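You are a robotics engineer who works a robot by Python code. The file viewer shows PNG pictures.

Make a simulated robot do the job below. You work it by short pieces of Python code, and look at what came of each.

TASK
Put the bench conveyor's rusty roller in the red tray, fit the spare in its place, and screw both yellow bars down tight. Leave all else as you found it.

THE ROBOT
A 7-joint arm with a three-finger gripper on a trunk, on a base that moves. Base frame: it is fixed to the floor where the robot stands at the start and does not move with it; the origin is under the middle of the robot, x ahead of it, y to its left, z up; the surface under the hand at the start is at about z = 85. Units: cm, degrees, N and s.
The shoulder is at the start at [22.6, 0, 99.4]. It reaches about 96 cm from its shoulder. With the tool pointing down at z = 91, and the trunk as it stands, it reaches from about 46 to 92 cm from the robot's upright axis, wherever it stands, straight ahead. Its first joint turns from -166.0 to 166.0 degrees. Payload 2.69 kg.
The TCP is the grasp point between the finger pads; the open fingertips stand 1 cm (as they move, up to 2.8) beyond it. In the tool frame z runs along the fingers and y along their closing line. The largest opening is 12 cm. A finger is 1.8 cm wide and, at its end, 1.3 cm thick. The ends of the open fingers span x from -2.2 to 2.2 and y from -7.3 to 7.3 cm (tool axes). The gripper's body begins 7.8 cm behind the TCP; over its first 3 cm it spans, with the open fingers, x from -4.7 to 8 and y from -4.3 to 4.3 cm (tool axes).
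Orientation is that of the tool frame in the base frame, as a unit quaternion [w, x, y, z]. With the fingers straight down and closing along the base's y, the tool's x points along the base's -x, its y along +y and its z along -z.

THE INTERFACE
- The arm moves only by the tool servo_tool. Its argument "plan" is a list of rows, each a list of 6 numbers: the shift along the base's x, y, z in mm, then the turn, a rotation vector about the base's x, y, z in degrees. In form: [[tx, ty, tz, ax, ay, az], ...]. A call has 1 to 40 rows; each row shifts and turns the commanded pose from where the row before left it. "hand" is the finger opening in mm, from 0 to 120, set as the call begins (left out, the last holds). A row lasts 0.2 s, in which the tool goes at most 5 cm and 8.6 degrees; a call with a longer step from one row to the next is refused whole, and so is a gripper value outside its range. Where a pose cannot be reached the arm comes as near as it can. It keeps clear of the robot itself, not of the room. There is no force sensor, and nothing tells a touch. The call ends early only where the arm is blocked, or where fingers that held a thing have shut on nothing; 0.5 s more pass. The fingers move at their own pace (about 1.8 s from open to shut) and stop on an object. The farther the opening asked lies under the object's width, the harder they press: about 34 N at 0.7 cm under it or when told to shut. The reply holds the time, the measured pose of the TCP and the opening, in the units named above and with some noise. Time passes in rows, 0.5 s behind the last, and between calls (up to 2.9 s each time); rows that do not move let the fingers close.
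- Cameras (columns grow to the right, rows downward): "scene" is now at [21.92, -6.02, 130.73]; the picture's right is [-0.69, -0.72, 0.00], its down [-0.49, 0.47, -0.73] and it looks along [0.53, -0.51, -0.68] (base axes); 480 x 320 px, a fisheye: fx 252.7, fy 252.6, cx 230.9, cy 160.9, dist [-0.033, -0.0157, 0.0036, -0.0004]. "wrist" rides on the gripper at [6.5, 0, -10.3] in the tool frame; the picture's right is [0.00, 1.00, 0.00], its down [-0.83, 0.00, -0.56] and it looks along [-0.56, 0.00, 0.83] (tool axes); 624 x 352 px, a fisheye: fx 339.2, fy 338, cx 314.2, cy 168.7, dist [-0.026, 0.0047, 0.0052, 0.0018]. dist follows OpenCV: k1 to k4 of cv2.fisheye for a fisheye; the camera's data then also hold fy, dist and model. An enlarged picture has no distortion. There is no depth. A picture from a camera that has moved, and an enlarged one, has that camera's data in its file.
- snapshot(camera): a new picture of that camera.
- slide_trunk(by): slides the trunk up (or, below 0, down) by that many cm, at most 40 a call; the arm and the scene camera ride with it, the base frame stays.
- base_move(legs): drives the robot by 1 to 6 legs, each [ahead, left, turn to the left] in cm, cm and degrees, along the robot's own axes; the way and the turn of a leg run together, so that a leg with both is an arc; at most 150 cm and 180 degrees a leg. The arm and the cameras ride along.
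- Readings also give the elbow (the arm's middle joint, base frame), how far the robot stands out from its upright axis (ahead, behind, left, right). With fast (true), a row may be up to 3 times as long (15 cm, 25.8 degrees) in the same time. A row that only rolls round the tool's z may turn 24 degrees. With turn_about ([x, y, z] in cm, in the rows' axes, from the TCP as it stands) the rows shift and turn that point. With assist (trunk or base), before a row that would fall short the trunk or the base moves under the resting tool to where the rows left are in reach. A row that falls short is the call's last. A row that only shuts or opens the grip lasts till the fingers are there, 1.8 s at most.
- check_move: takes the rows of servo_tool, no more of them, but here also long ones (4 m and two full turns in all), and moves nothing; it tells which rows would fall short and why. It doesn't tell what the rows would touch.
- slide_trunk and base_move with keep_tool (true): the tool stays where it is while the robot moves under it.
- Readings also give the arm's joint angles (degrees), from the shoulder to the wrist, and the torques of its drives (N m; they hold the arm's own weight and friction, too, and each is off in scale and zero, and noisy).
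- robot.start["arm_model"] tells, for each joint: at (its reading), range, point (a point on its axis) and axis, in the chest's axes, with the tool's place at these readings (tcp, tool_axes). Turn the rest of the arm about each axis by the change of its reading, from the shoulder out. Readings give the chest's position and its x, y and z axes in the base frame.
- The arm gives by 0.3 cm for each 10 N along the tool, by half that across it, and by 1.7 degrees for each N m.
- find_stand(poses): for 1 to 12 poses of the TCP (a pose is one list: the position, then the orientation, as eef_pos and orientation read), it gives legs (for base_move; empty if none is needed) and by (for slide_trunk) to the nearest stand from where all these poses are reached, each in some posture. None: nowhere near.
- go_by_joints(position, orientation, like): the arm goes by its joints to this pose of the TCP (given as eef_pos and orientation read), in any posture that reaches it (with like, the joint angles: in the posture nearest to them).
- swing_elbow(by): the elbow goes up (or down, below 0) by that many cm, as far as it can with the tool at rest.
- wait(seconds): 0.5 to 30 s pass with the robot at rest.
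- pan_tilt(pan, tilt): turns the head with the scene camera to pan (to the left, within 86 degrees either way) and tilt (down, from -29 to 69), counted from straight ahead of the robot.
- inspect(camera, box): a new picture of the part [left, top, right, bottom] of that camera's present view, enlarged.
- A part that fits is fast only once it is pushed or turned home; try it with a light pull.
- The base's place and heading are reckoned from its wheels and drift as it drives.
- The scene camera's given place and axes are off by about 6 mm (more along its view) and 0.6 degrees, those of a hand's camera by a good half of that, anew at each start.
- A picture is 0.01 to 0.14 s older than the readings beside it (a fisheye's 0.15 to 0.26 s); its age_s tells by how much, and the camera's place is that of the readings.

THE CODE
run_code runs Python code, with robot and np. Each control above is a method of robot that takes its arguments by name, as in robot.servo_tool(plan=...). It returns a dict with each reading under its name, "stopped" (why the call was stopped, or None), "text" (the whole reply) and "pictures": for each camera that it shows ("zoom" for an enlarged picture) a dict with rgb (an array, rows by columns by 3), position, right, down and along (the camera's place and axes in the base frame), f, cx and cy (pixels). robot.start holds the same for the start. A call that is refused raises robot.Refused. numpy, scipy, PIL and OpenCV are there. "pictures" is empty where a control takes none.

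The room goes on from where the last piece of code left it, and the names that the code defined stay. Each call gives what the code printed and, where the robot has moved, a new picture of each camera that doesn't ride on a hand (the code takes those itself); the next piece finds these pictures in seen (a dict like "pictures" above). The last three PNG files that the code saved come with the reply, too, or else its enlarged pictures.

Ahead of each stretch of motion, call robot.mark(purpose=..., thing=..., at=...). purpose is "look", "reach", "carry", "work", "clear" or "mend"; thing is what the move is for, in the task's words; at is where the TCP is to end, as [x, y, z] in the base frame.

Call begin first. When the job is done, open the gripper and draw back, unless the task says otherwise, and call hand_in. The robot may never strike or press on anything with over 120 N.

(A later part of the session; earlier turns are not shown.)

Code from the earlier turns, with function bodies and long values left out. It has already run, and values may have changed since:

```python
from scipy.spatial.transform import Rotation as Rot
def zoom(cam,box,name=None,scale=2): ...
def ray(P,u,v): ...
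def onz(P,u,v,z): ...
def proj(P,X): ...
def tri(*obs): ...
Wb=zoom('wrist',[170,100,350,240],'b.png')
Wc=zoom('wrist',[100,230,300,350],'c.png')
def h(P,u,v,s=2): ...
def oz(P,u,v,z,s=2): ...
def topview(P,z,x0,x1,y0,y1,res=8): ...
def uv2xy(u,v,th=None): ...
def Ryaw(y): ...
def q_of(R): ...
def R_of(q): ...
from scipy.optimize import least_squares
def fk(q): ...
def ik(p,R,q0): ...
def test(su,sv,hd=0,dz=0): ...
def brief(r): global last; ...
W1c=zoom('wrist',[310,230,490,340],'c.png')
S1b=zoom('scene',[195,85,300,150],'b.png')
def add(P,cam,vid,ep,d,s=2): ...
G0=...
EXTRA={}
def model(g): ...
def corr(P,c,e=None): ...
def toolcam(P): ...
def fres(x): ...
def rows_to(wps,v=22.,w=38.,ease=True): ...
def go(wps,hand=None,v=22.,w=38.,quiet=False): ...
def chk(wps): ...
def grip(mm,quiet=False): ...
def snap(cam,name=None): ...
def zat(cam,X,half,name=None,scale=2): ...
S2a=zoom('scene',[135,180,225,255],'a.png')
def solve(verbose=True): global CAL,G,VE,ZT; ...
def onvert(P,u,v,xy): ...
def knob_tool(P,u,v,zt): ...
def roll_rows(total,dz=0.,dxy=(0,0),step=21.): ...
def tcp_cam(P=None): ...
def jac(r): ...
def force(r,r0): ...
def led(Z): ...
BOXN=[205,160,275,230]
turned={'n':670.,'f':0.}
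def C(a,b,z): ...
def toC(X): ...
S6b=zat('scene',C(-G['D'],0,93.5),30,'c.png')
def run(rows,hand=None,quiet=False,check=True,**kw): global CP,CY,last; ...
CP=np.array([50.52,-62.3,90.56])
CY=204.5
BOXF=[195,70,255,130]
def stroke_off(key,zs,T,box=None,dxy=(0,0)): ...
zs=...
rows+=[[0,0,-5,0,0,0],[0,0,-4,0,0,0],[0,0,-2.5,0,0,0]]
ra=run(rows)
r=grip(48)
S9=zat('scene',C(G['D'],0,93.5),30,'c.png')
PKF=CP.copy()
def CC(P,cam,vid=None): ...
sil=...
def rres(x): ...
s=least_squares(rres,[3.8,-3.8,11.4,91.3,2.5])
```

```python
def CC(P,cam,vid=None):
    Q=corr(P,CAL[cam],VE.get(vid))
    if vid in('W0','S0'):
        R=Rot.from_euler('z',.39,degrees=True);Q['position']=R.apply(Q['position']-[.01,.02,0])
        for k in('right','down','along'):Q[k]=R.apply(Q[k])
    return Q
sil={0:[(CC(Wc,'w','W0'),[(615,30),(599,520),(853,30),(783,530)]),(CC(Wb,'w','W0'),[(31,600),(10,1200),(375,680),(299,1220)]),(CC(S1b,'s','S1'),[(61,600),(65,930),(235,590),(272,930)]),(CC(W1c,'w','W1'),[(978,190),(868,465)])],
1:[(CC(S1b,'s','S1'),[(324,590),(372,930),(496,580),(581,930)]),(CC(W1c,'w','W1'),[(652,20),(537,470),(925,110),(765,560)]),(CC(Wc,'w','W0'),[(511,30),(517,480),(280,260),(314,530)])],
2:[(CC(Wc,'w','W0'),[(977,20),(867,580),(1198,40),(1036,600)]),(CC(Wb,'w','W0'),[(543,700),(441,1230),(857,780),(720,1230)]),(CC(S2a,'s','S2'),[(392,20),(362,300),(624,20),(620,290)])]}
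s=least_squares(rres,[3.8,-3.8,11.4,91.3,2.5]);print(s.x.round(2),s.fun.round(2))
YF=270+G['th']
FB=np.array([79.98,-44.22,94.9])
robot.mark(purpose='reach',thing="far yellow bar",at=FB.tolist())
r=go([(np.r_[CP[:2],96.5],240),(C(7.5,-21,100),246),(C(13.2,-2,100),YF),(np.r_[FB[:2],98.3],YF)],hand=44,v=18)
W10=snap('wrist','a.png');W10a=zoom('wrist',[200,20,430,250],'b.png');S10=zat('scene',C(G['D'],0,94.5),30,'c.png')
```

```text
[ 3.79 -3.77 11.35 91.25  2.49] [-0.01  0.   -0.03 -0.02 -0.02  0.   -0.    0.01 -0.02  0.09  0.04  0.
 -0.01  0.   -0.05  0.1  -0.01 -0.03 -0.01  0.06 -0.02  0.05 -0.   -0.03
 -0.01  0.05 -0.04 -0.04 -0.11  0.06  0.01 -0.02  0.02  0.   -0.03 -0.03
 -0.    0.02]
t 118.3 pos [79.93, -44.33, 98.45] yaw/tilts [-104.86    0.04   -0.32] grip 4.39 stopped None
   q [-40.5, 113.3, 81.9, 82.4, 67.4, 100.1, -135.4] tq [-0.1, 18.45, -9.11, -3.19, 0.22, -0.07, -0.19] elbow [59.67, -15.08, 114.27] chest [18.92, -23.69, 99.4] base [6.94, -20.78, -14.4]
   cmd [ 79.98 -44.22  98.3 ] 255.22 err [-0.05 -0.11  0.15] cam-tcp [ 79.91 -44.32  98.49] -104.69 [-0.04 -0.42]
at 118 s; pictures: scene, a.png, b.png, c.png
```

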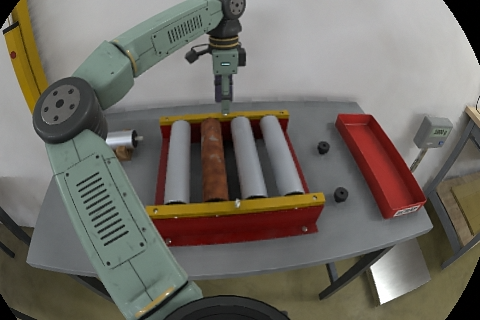

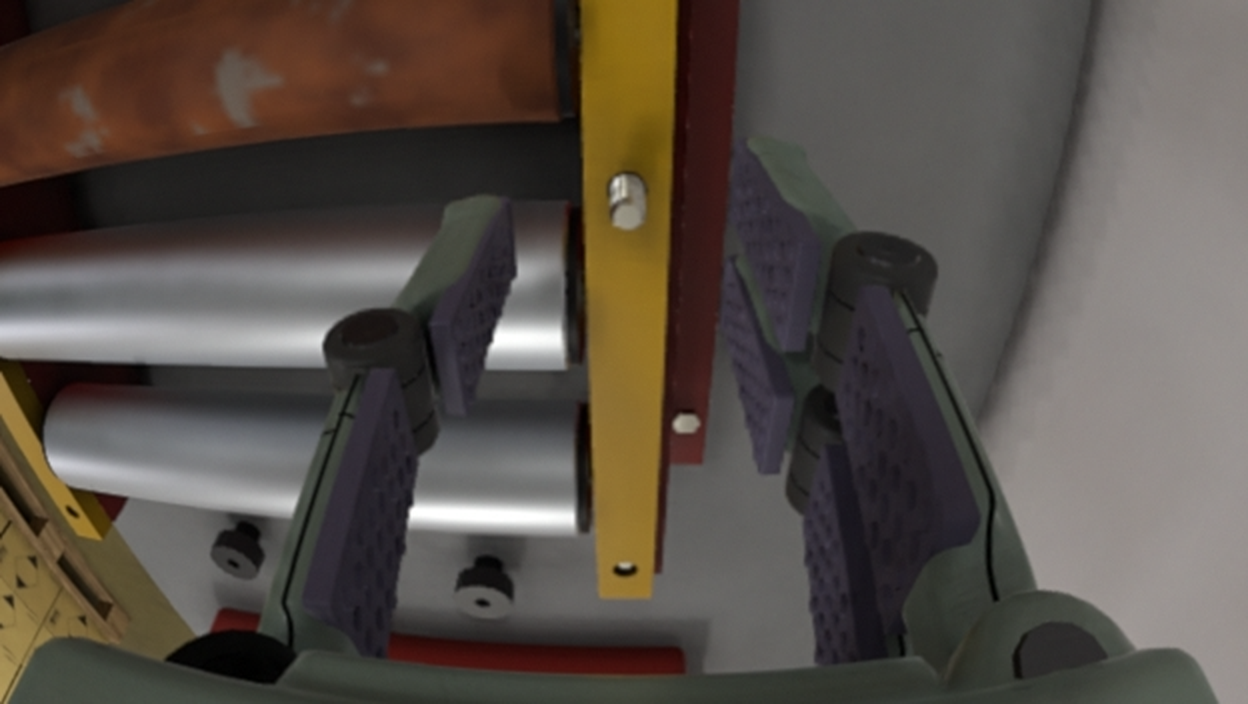

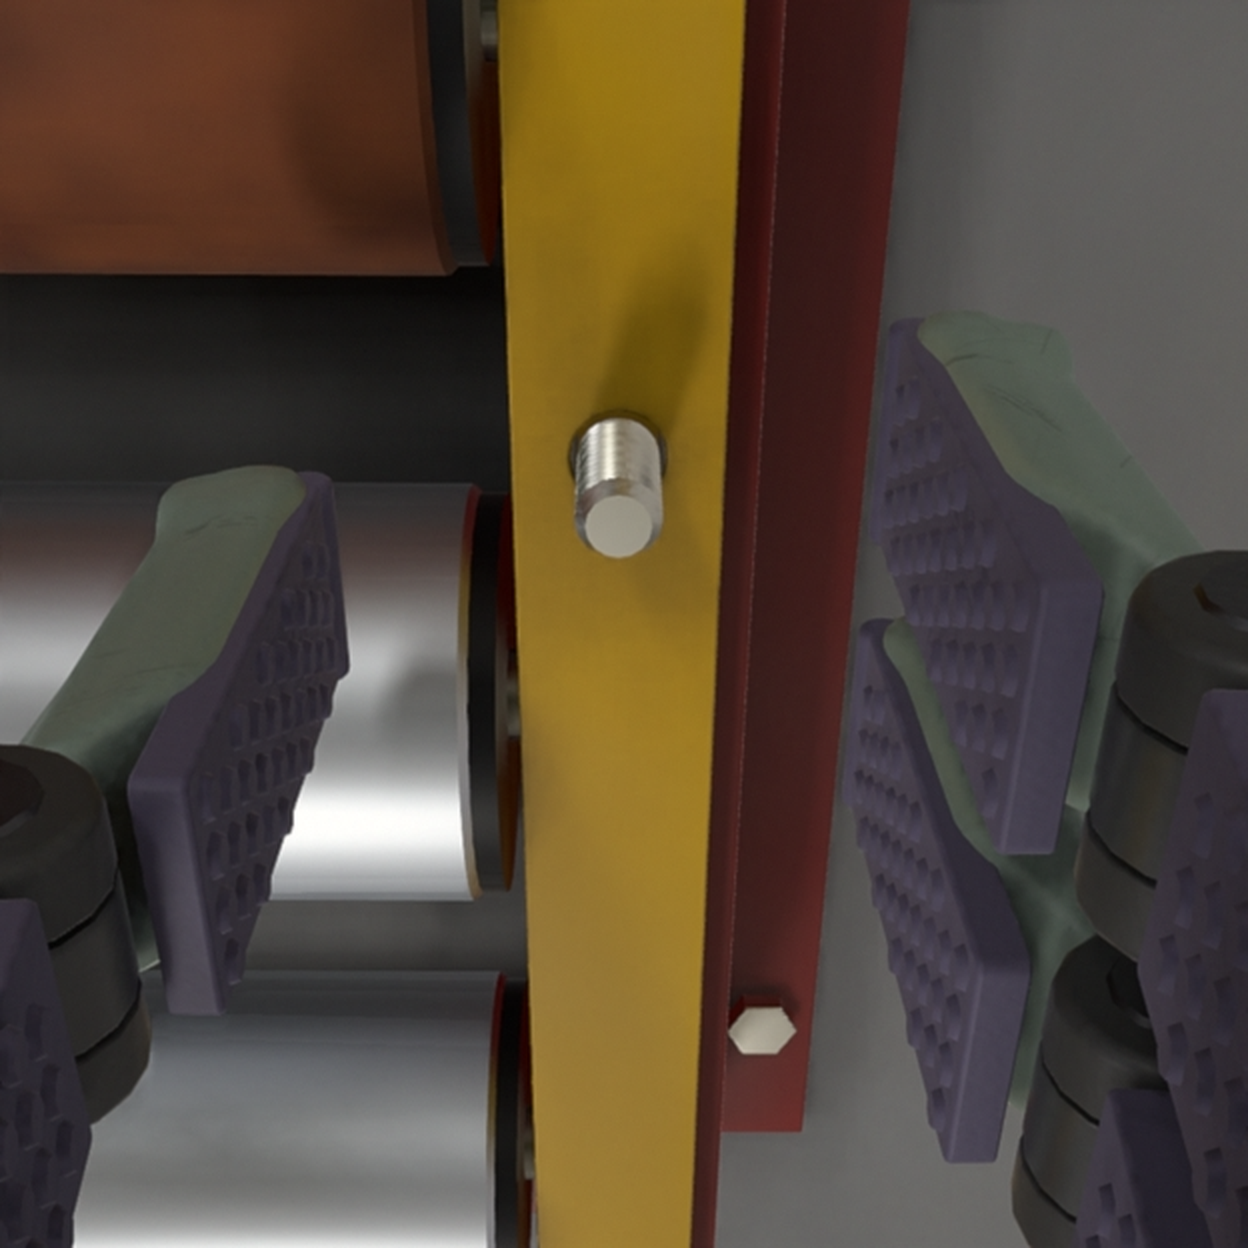

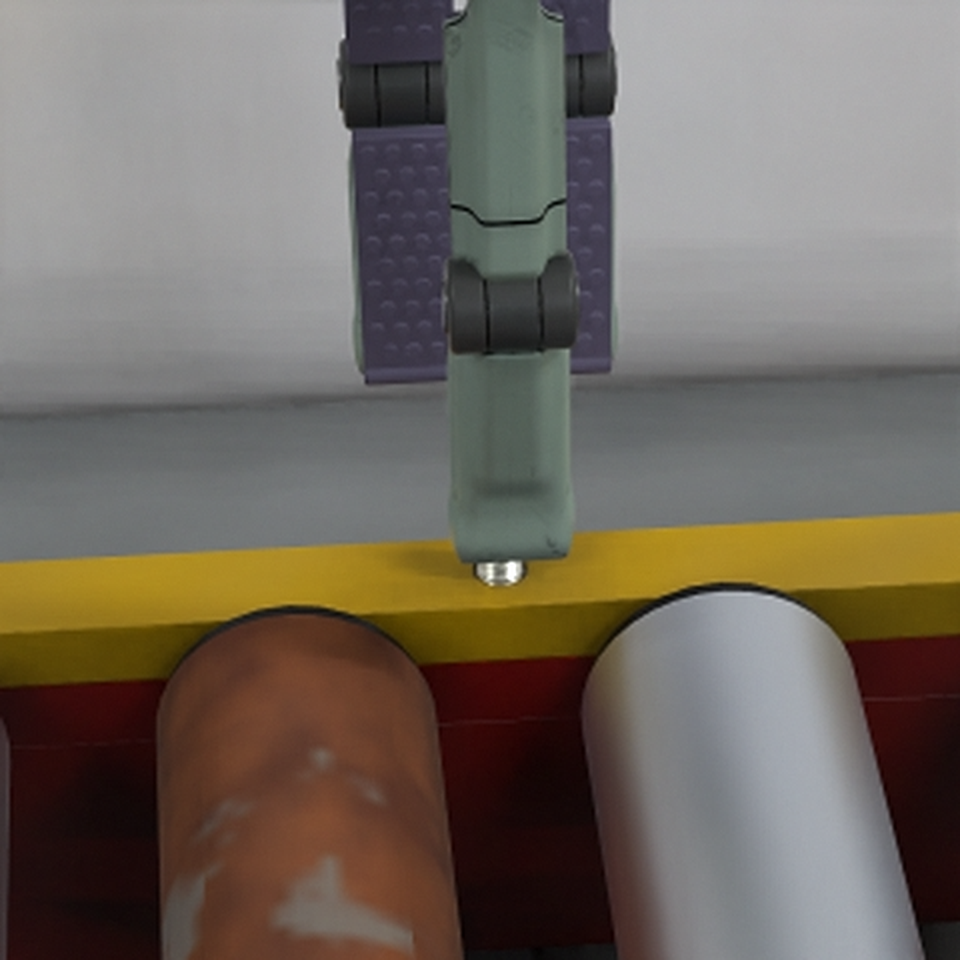

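```python
W10b=zoom('wrist',[275,245,350,320],'a.png');W10c=zoom('wrist',[10,225,80,290],'b.png')
```

```text
at 118 s; pictures: a.png, b.png
```

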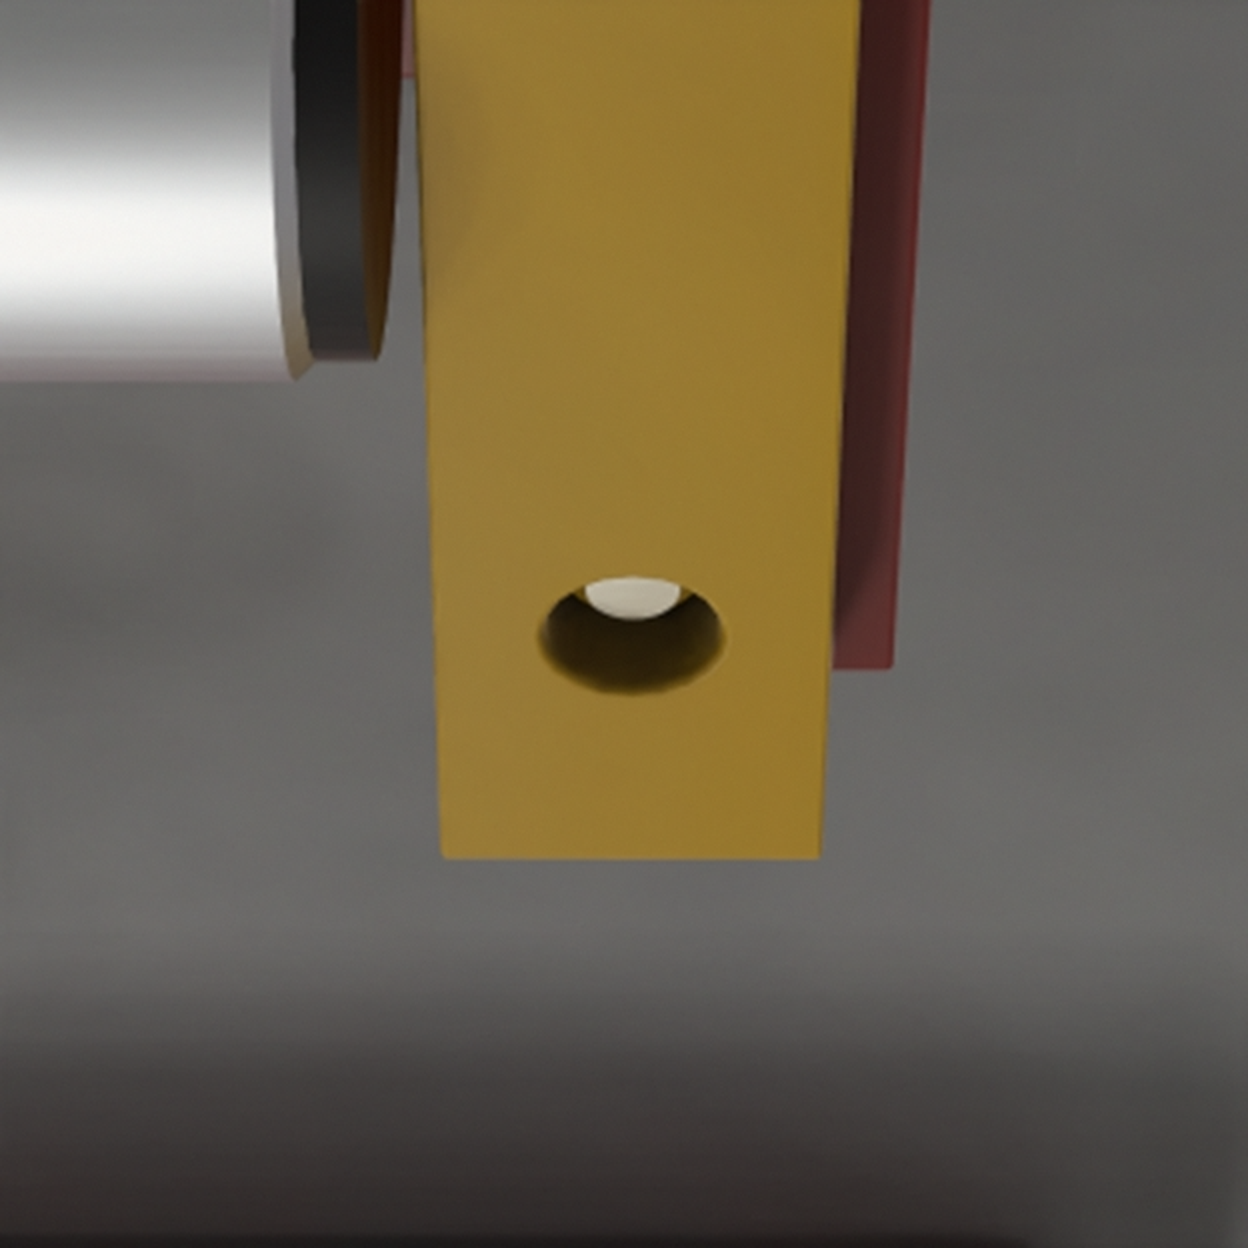

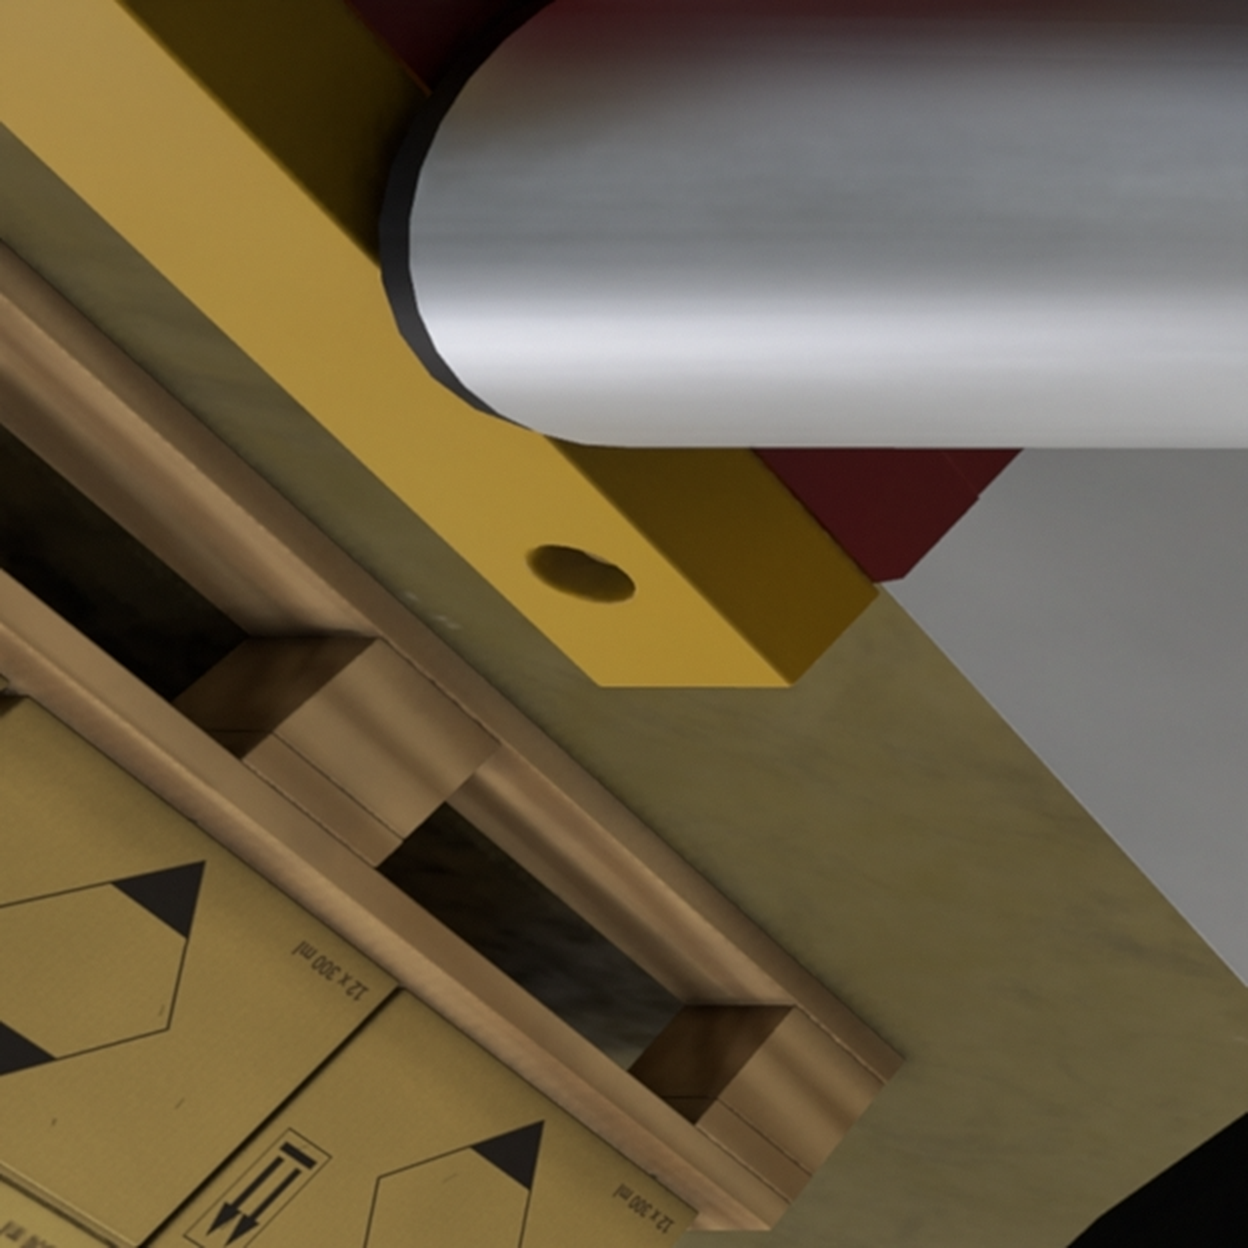

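```python
EXTRA['nc']=lambda g:(-g['D'],0,g['zb']);EXTRA['fc']=lambda g:(g['D'],0,g['zb'])
for t,sb in(('L',1),('R',-1)):
    EXTRA['Fb'+t]=lambda g,sb=sb:(g['Db'],sb*g['Lbo'],g['zbo'])
    EXTRA['Ffl'+t]=lambda g,sb=sb:(g['Df'],sb*g['Lb'],g['zf'])
    EXTRA['Frt'+t]=lambda g,sb=sb:(g['Dr'],sb*g['Lb'],g['zr'])
o10=[(W10a,{'fc':(618,457),'fs':(618,526),'FbR':(762,1030),'FflR':(802,1131)}),(W10b,{'fRh':(632,635),'fRi':(442,858),'fRo':(820,859),'FrtR':(893,668)}),(W10c,{'nRh':(580,573),'nRo':(600,686),'nRi':(791,687)})]
for P,d in o10: add(P,'w','W10',1,d)
solve()
def localize(obs):
    m=model(G)
    def res(e):
        r=[]
        for P,d in obs:
            for n,(u,v) in d.items():
                _,uu,vv=h(P,u,v);r+=list((proj(corr(P,CAL['w'],e),m[n])[0]-[uu,vv])/max(.7,P['f']*.0008))
        return np.r_[r,e/[.3,.3,.3,.25,.25,.25]]
    s=least_squares(res,np.zeros(6));P=dict(obs[0][0]);e=s.x;R=Rot.from_rotvec(np.radians(e[3:]))
    P['position']=P['position']+e[:3]
    for k in('right','down','along'):P[k]=R.apply(P[k])
    t,y,tl=tcp_cam(P);print('TCP in C',toC(t),'yaw rel',round((y-G['th']+45)%90-45,2),'tilt(a,b)',uv2xy(*tl,-G['th']).round(2),'e',e.round(2),'res',s.fun[:-6].round(1));return toC(t),e
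t,e=localize(o10)
Q=corr(toolcam(W10a),CAL['w'])
for u,v,y in[(879,432,2.2),(852,713,2.2),(340,574,-2.2)]:
    o,d=ray(*h(Q,u,v));print((o+d*(y-o[1])/d[1]).round(2))
```

```text
{'cx': (66.65, 0.04), 'cy': (-40.72, 0.04), 'th': (-14.85, 0.11), 'D': (13.75, 0.03), 'Lb': (16.91, 0.04), 'Hh': (14.94, 0.03), 'wb': (1.03, 0.0), 'zb': (93.18, 0.1), 'zk': (95.99, 0.1), 'Db': (16.45, 0.03), 'Lbo': (13.94, 0.03), 'zbo': (85.9, 0.11), 'Df': (17.41, 0.04), 'zf': (85.47, 0.11), 'Dr': (15.22, 0.03), 'zr': (91.98, 0.1), 'zto': (0.95, 0.08), 'ztc': (2.63, 0.12), 'zs': (94.82, 0.11)}
cal w [ 0.11  0.12  0.57 -0.15  0.01 -0.07] [0.03 0.05 0.08 0.05 0.07 0.09]
cal s [-0.65 -0.8  -0.41 -0.17  0.1  -0.4 ] drift [ 0.01 -0.02 -0.39]
{'S0': [-0.01, -0.0, 0.02, -0.02, 0.04, -0.02], 'S1': [0.0, -0.01, -0.01, 0.01, -0.01, -0.01], 'S2': [0.0, 0.02, -0.01, 0.03, -0.01, 0.02], 'S6': [-0.0, -0.01, 0.0, -0.02, -0.0, -0.01], 'S9': [0.0, 0.01, 0.0, 0.02, -0.01, 0.03], 'W0': [0.02, 0.01, 0.0, 0.03, -0.04, 0.01], 'W1': [0.07, 0.06, 0.05, -0.0, -0.08, 0.01], 'W10': [-0.08, 0.06, -0.02, -0.03, -0.01, 0.04], 'W2': [-0.02, 0.09, -0.07, -0.0, -0.0, 0.1], 'W4': [-0.02, -0.28, 0.02, -0.06, -0.0, -0.16], 'W6': [-0.07, 0.01, -0.0, 0.2, 0.01, -0.05], 'W8': [0.1, 0.02, 0.0, -0.01, -0.02, -0.0]}
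rms 0.42 [] tool [-0.1  0.2  0.5 -0.2  1.7  1.2 -0.3  0.1  0.   0.1]
nk [ 53.37 -37.2   95.99] fk [ 79.94 -44.24  95.99]
TCP in C [13.65 -0.04 98.48] yaw rel 0.21 tilt(a,b) [ 0.09 -0.45] e [-0.09  0.07 -0.01 -0.04 -0.01  0.06] res [-0.1 -0.4 -0.   0.2  0.3  0.6 -0.4 -0.4  0.3 -0.1  0.4  0.   0.1 -0.
 -0.6  0.2  0.1  0.2  0.1  0.  -0.2 -0.3]
[1.28 2.2  2.78]
[-1.36  2.2   2.82]
[ 0.21 -2.2   2.39]
at 118 s; pictures: none, as the robot has not moved
```

```python
def dC(a,b,z=0): return np.r_[uv2xy(a,b,G['th']),z]
YF=270+G['th']-.1
tg=CP+dC(.1,.02);tg[2]=94.72
rows=rows_to([(tg,YF)],v=8);rows[1][3]+=.1
ra=run(rows,hand=38)
Wq=zoom('wrist',[200,20,430,250],'c.png',1)
r=grip(10);print(force(r,ra))
W11=snap('wrist');W11a=zoom('wrist',[200,60,430,340],'a.png');S11=zat('scene',C(G['D'],0,94.5),30,'b.png')
```

```text
t 119.6 pos [79.98, -44.16, 94.78] yaw/tilts [-104.95    0.04   -0.32] grip 3.8 stopped None
   q [-41.3, 110.9, 84.0, 85.8, 69.3, 96.8, -136.5] tq [-0.12, 18.18, -9.71, -3.11, 0.1, -0.09, -0.24] elbow [59.95, -14.56, 112.63] chest [18.93, -23.68, 99.39] base [6.94, -20.78, -14.4]
   cmd [ 80.08 -44.23  94.72] 255.05 err [-0.1   0.07  0.06] cam-tcp [ 80.02 -44.21  94.62] -104.72 [-0.01 -0.37]
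t 120.8 pos [79.99, -44.17, 94.79] yaw/tilts [-104.95   -0.27    0.21] grip 2.13 stopped None
   q [-41.2, 111.1, 84.2, 85.8, 69.5, 97.0, -136.6] tq [0.27, 18.19, -9.5, -3.01, 0.03, 0.05, -0.23] elbow [60.12, -14.68, 112.69] chest [18.93, -23.68, 99.4] base [6.94, -20.78, -14.4]
   cmd [ 80.08 -44.23  94.72] 255.05 err [-0.09  0.06  0.07] cam-tcp [ 79.98 -44.2   94.85] -104.74 [0.11 0.14]
(array([-0.4, -0.3, -0.3]), array([ 0.18,  0.15,  0.18, -0.09,  0.04,  0.15,  0.01]))
at 121 s; pictures: scene, c.png, a.png, b.png
```

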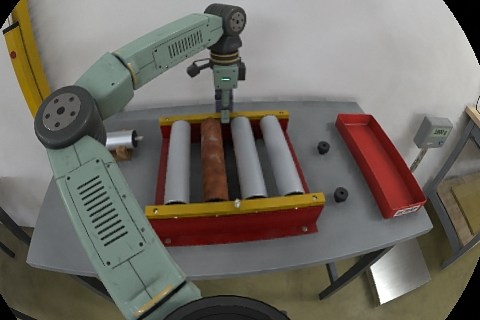

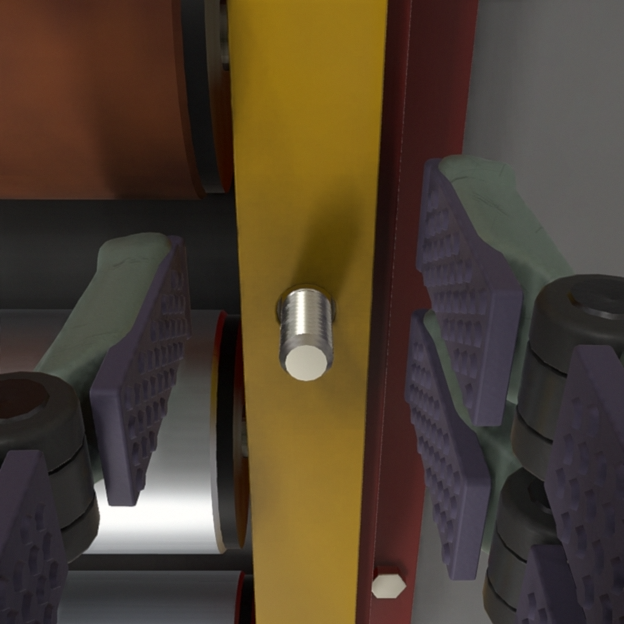

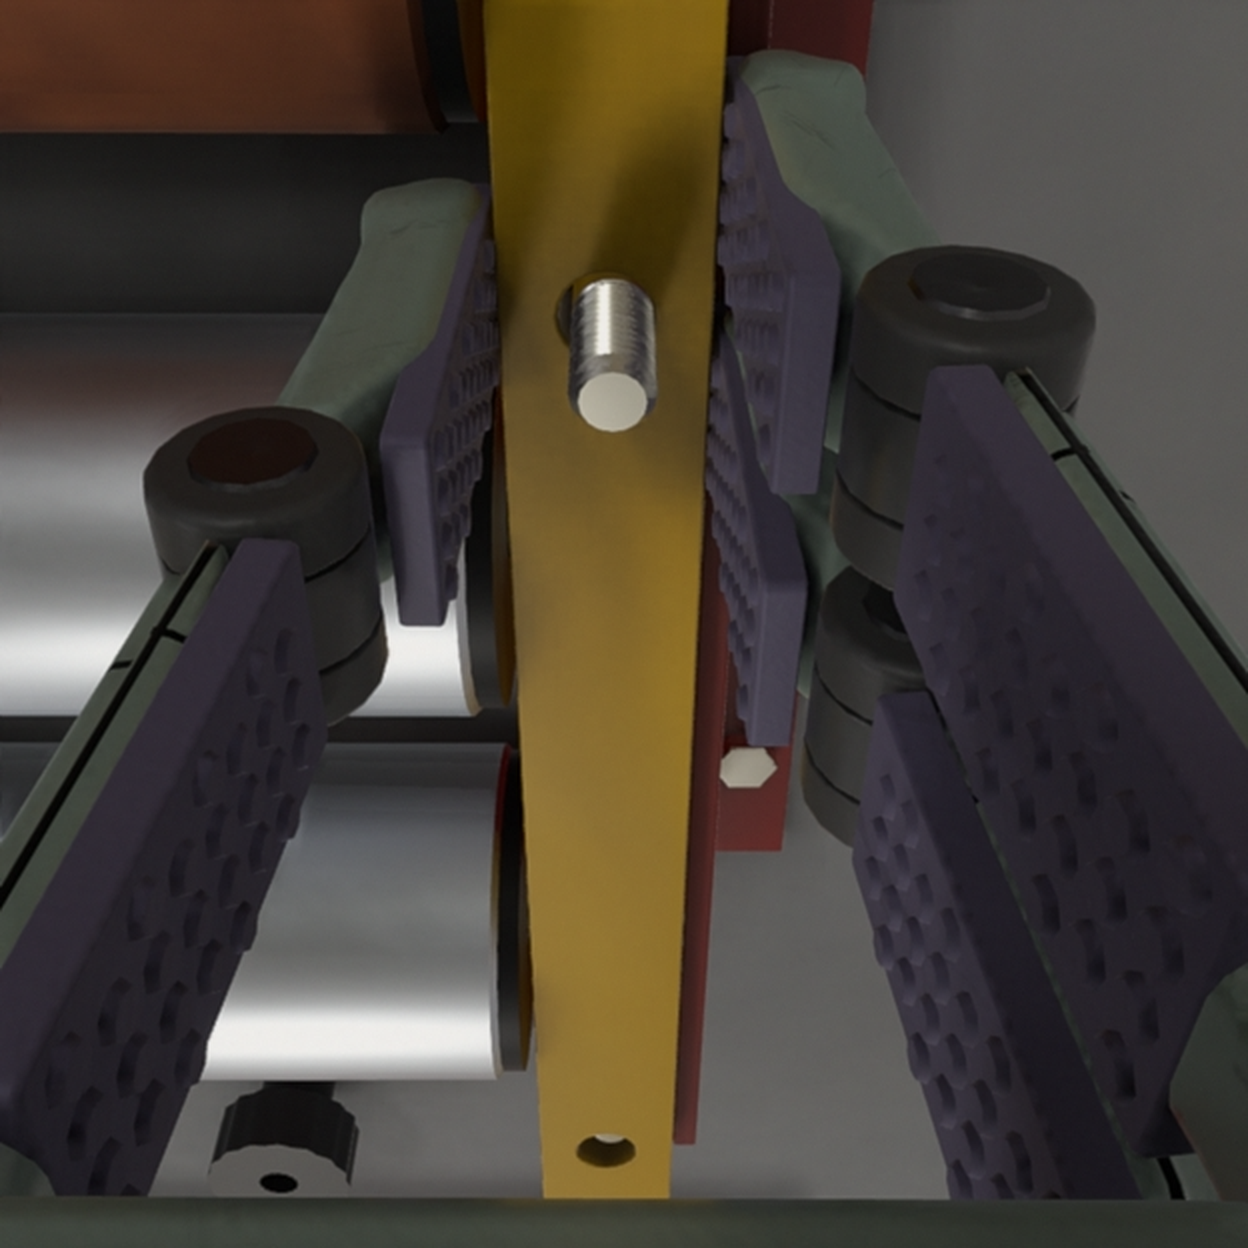

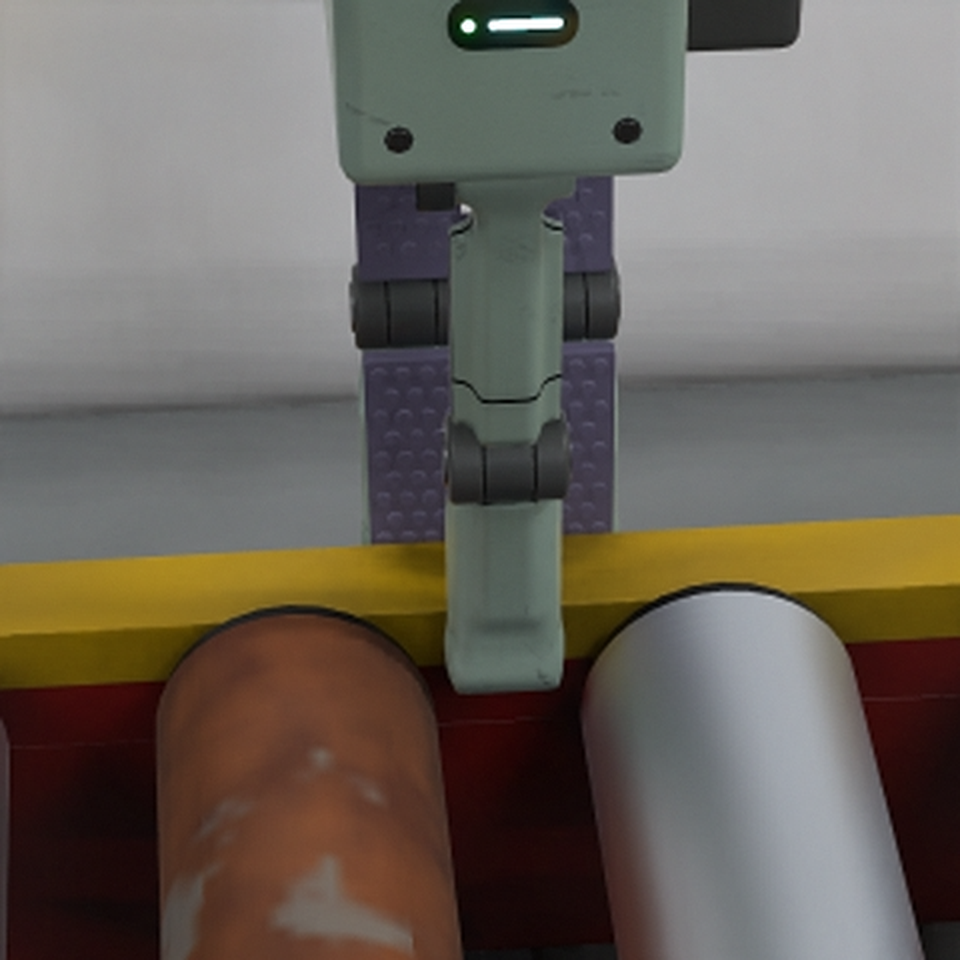

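```python
FB=CP.copy();FBY=CY
PFB=CP+dC(8.75,0);PFB[2]=87.8
robot.mark(purpose='carry',thing="far yellow bar",at=PFB.tolist())
r=go([(CP+[0,0,3.7],CY)],v=4)
W12a=zoom('wrist',[200,60,430,340],'a.png');S12=zoom('scene',[145,60,305,160],'b.png')
```

```text
t 122.6 pos [80.01, -44.14, 98.57] yaw/tilts [-104.95   -0.18    0.14] grip 2.13 stopped None
   q [-40.1, 113.0, 81.4, 82.0, 68.2, 101.0, -135.5] tq [0.68, 19.64, -10.07, -3.89, 0.03, 0.05, -0.18] elbow [59.74, -15.32, 113.65] chest [18.88, -23.83, 99.34] base [6.94, -20.78, -14.4]
   cmd [ 80.08 -44.23  98.42] 255.05 err [-0.07  0.09  0.15] cam-tcp [ 79.97 -44.23  98.61] -104.7 [0.14 0.12]
at 123 s; pictures: scene, a.png, b.png
```

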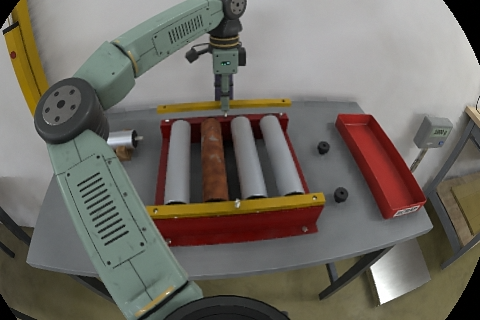

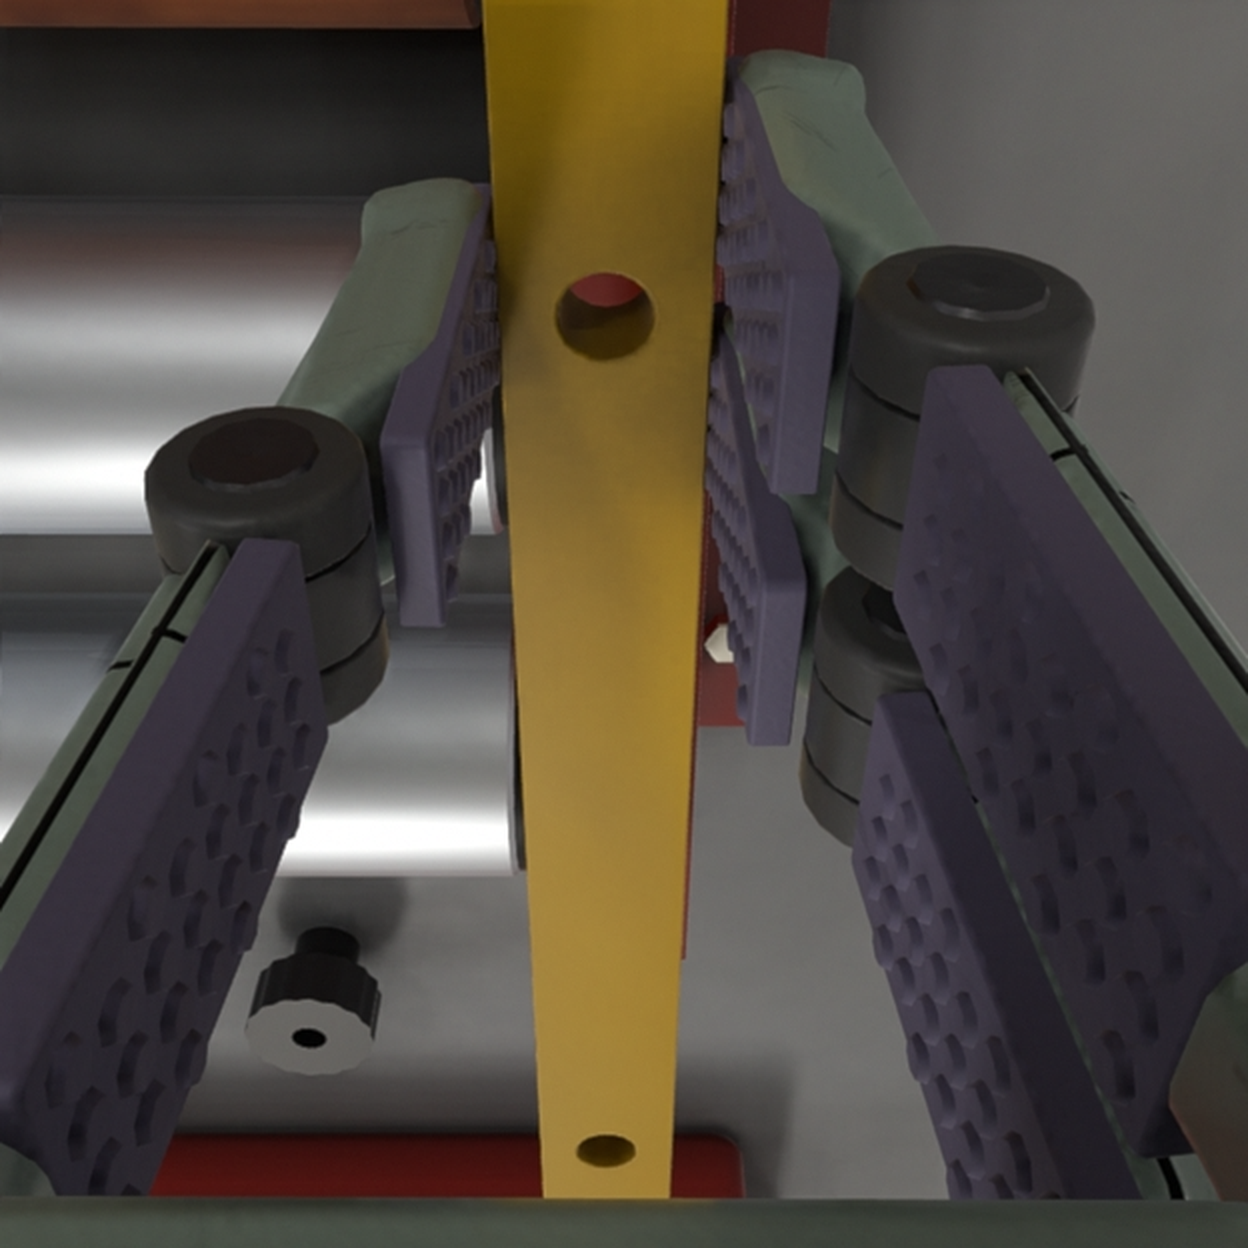

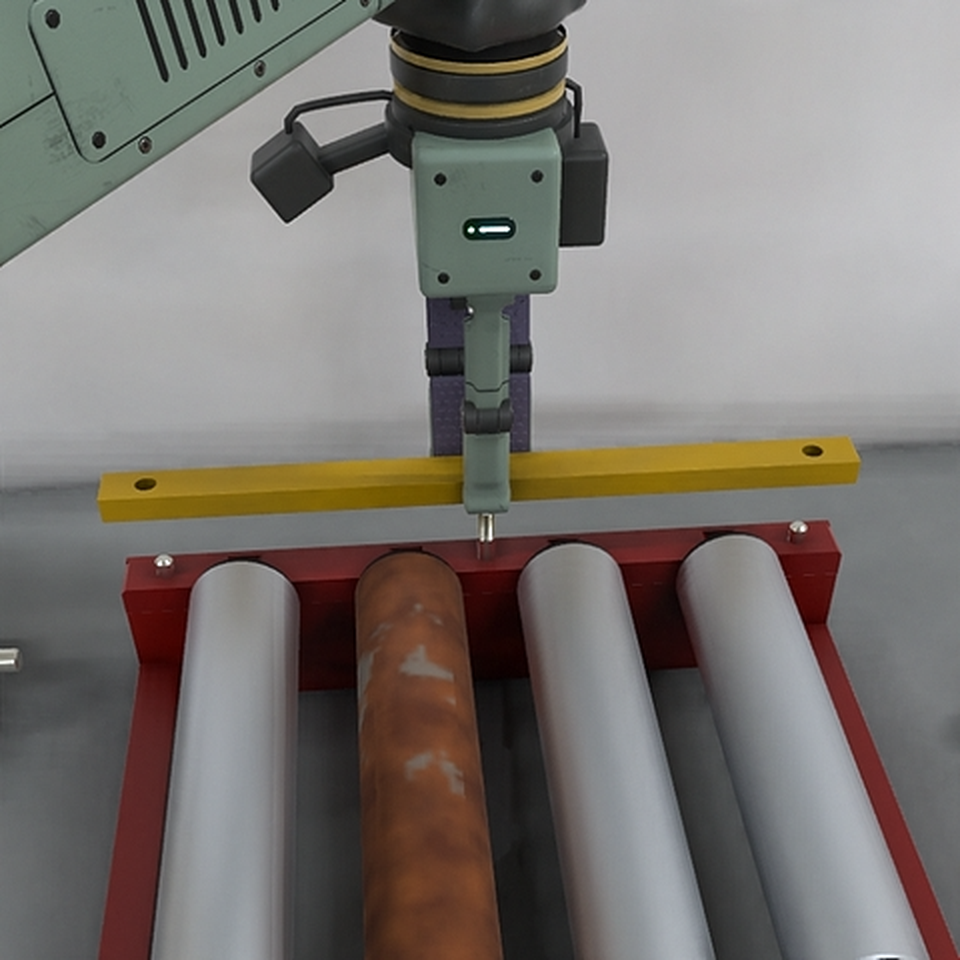

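```python
BFL=[147,88,192,133];BFR=[257,85,302,130];BFC=[204,88,249,133]
REF_F={k:zoom('scene',b) for k,b in(('L',BFL),('R',BFR),('C',BFC))};REF_F['W']=snap('wrist');REF_F['Wa']=W12a;REF_F['cmd']=CP.copy()
PFB[2]=87.66
rows=rows_to([(CP+dC(4,0,.3),CY),(np.r_[(CP+dC(8,0))[:2],96.5],CY),(np.r_[PFB[:2],93],CY),(PFB+[0,0,1.15],CY)],v=13)
rows+=[[0,0,-5,0,0,0],[0,0,-4,0,0,0],[0,0,-2.5,0,0,0]]
ra=run(rows)
Wq=zoom('wrist',[200,60,430,340],'a.png',1)
robot.mark(purpose='clear',thing="far yellow bar",at=CP.tolist())
r=grip(38);print(force(ra,r))
REF_FP=zoom('wrist',[200,60,430,340],'b.png',1);W13=snap('wrist','c.png')
```

```text
t 125.2 pos [88.63, -46.42, 87.85] yaw/tilts [-104.95   -0.18    0.14] grip 2.13 stopped None
   q [-29.5, 104.0, 91.6, 65.6, 76.8, 94.2, -126.1] tq [0.02, 21.74, -8.75, -1.74, 0.05, 0.06, -0.27] elbow [63.39, -20.78, 107.79] chest [18.88, -23.82, 99.35] base [6.94, -20.78, -14.4]
   cmd [ 88.54 -46.47  87.66] 255.05 err [0.09 0.05 0.19] cam-tcp [ 88.54 -46.42  87.89] -104.75 [0.21 0.11]
t 126.0 pos [88.61, -46.41, 87.82] yaw/tilts [-104.95   -0.25    0.05] grip 3.77 stopped None
   q [-29.5, 103.9, 91.6, 65.7, 76.9, 94.2, -126.1] tq [0.49, 21.0, -8.36, -2.11, -0.03, 0.16, -0.19] elbow [63.39, -20.78, 107.79] chest [18.87, -23.82, 99.35] base [6.94, -20.78, -14.4]
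   cmd [ 88.54 -46.47  87.66] 255.05 err [0.07 0.06 0.16] cam-tcp [ 88.53 -46.4   87.85] -104.75 [0.23 0.08]
(array([-0.7,  0.6,  1.4]), array([-0.23,  0.04, -0.05,  0.43,  0.11, -0.31, -0.08]))
at 126 s; pictures: scene, a.png, b.png, c.png
```

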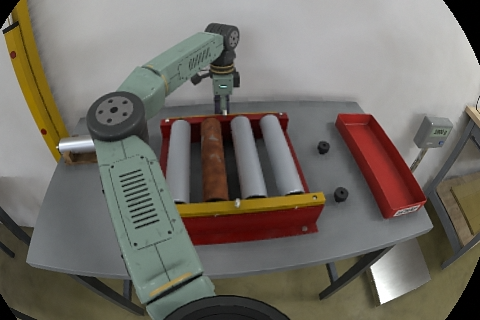

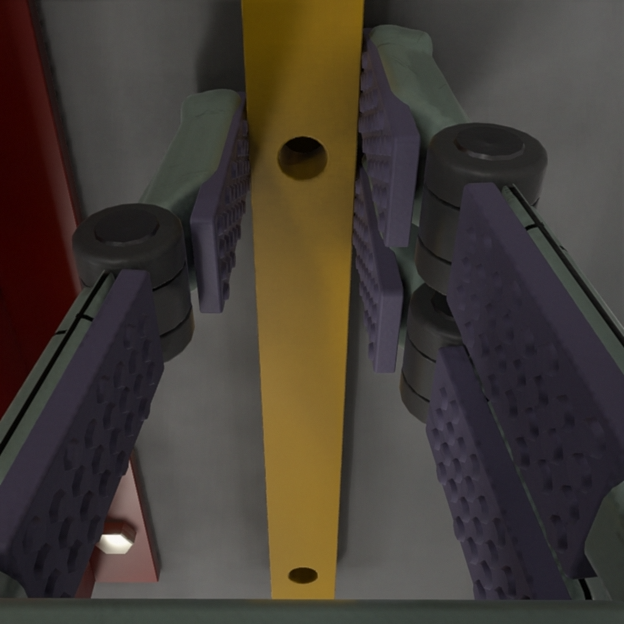

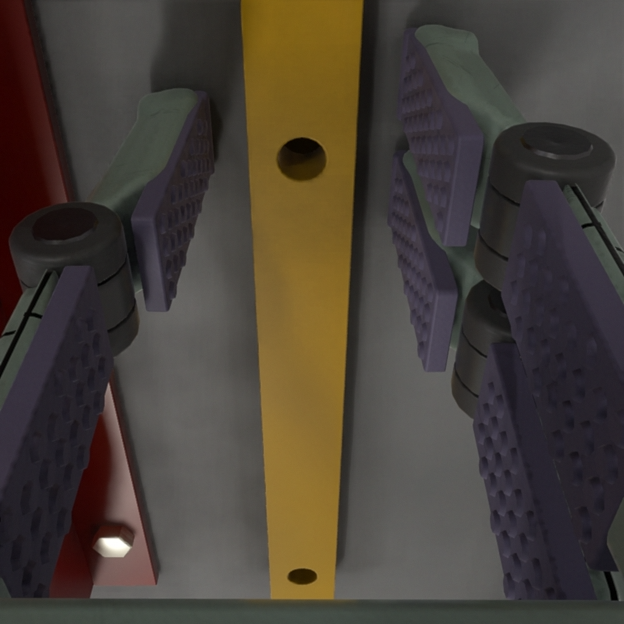

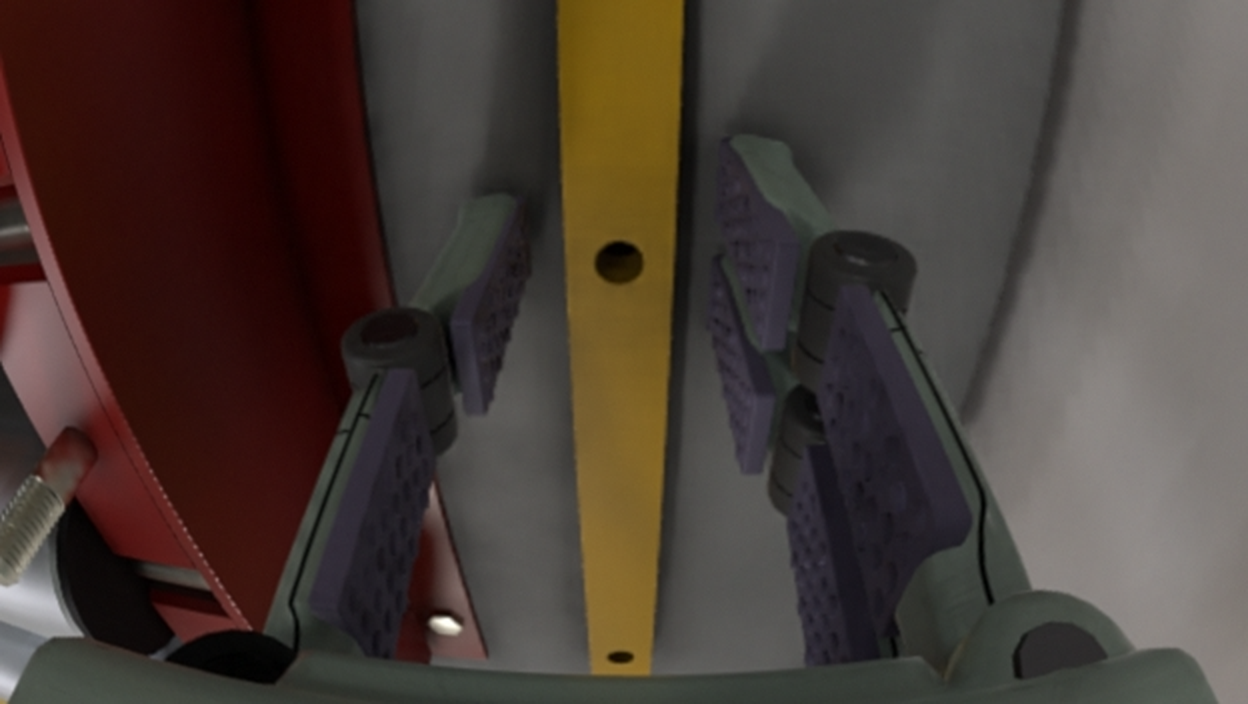

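```python
YN=90+G['th']-.1
NB=np.array([53.42,-37.22,94.72])
robot.mark(purpose='reach',thing="near yellow bar",at=NB.tolist())
r=go([(np.r_[CP[:2],97.5],CY),(C(19,0,100.5),CY-8),(C(-10,0,100.5),YN+18),(np.r_[NB[:2],98.3],YN)],v=18,w=42)
W14=snap('wrist','a.png');W14a=zoom('wrist',[200,20,430,250],'b.png');W14b=zoom('wrist',[275,245,350,320],'c.png')
```

```text
t 131.9 pos [53.55, -37.21, 98.3] yaw/tilts [75.21 -0.25  0.05] grip 3.82 stopped None
   q [-64.0, 106.9, 53.5, 132.9, 52.2, 102.8, 11.4] tq [0.7, 11.14, -6.95, -5.7, -0.04, -0.03, -0.27] elbow [52.82, -2.29, 111.93] chest [18.87, -23.82, 99.38] base [6.94, -20.78, -14.4]
   cmd [ 53.42 -37.22  98.3 ] 75.05 err [0.13 0.01 0.  ] cam-tcp [ 53.47 -37.26  98.41] 75.32 [0.28 0.21]
at 132 s; pictures: scene, a.png, b.png, c.png
```

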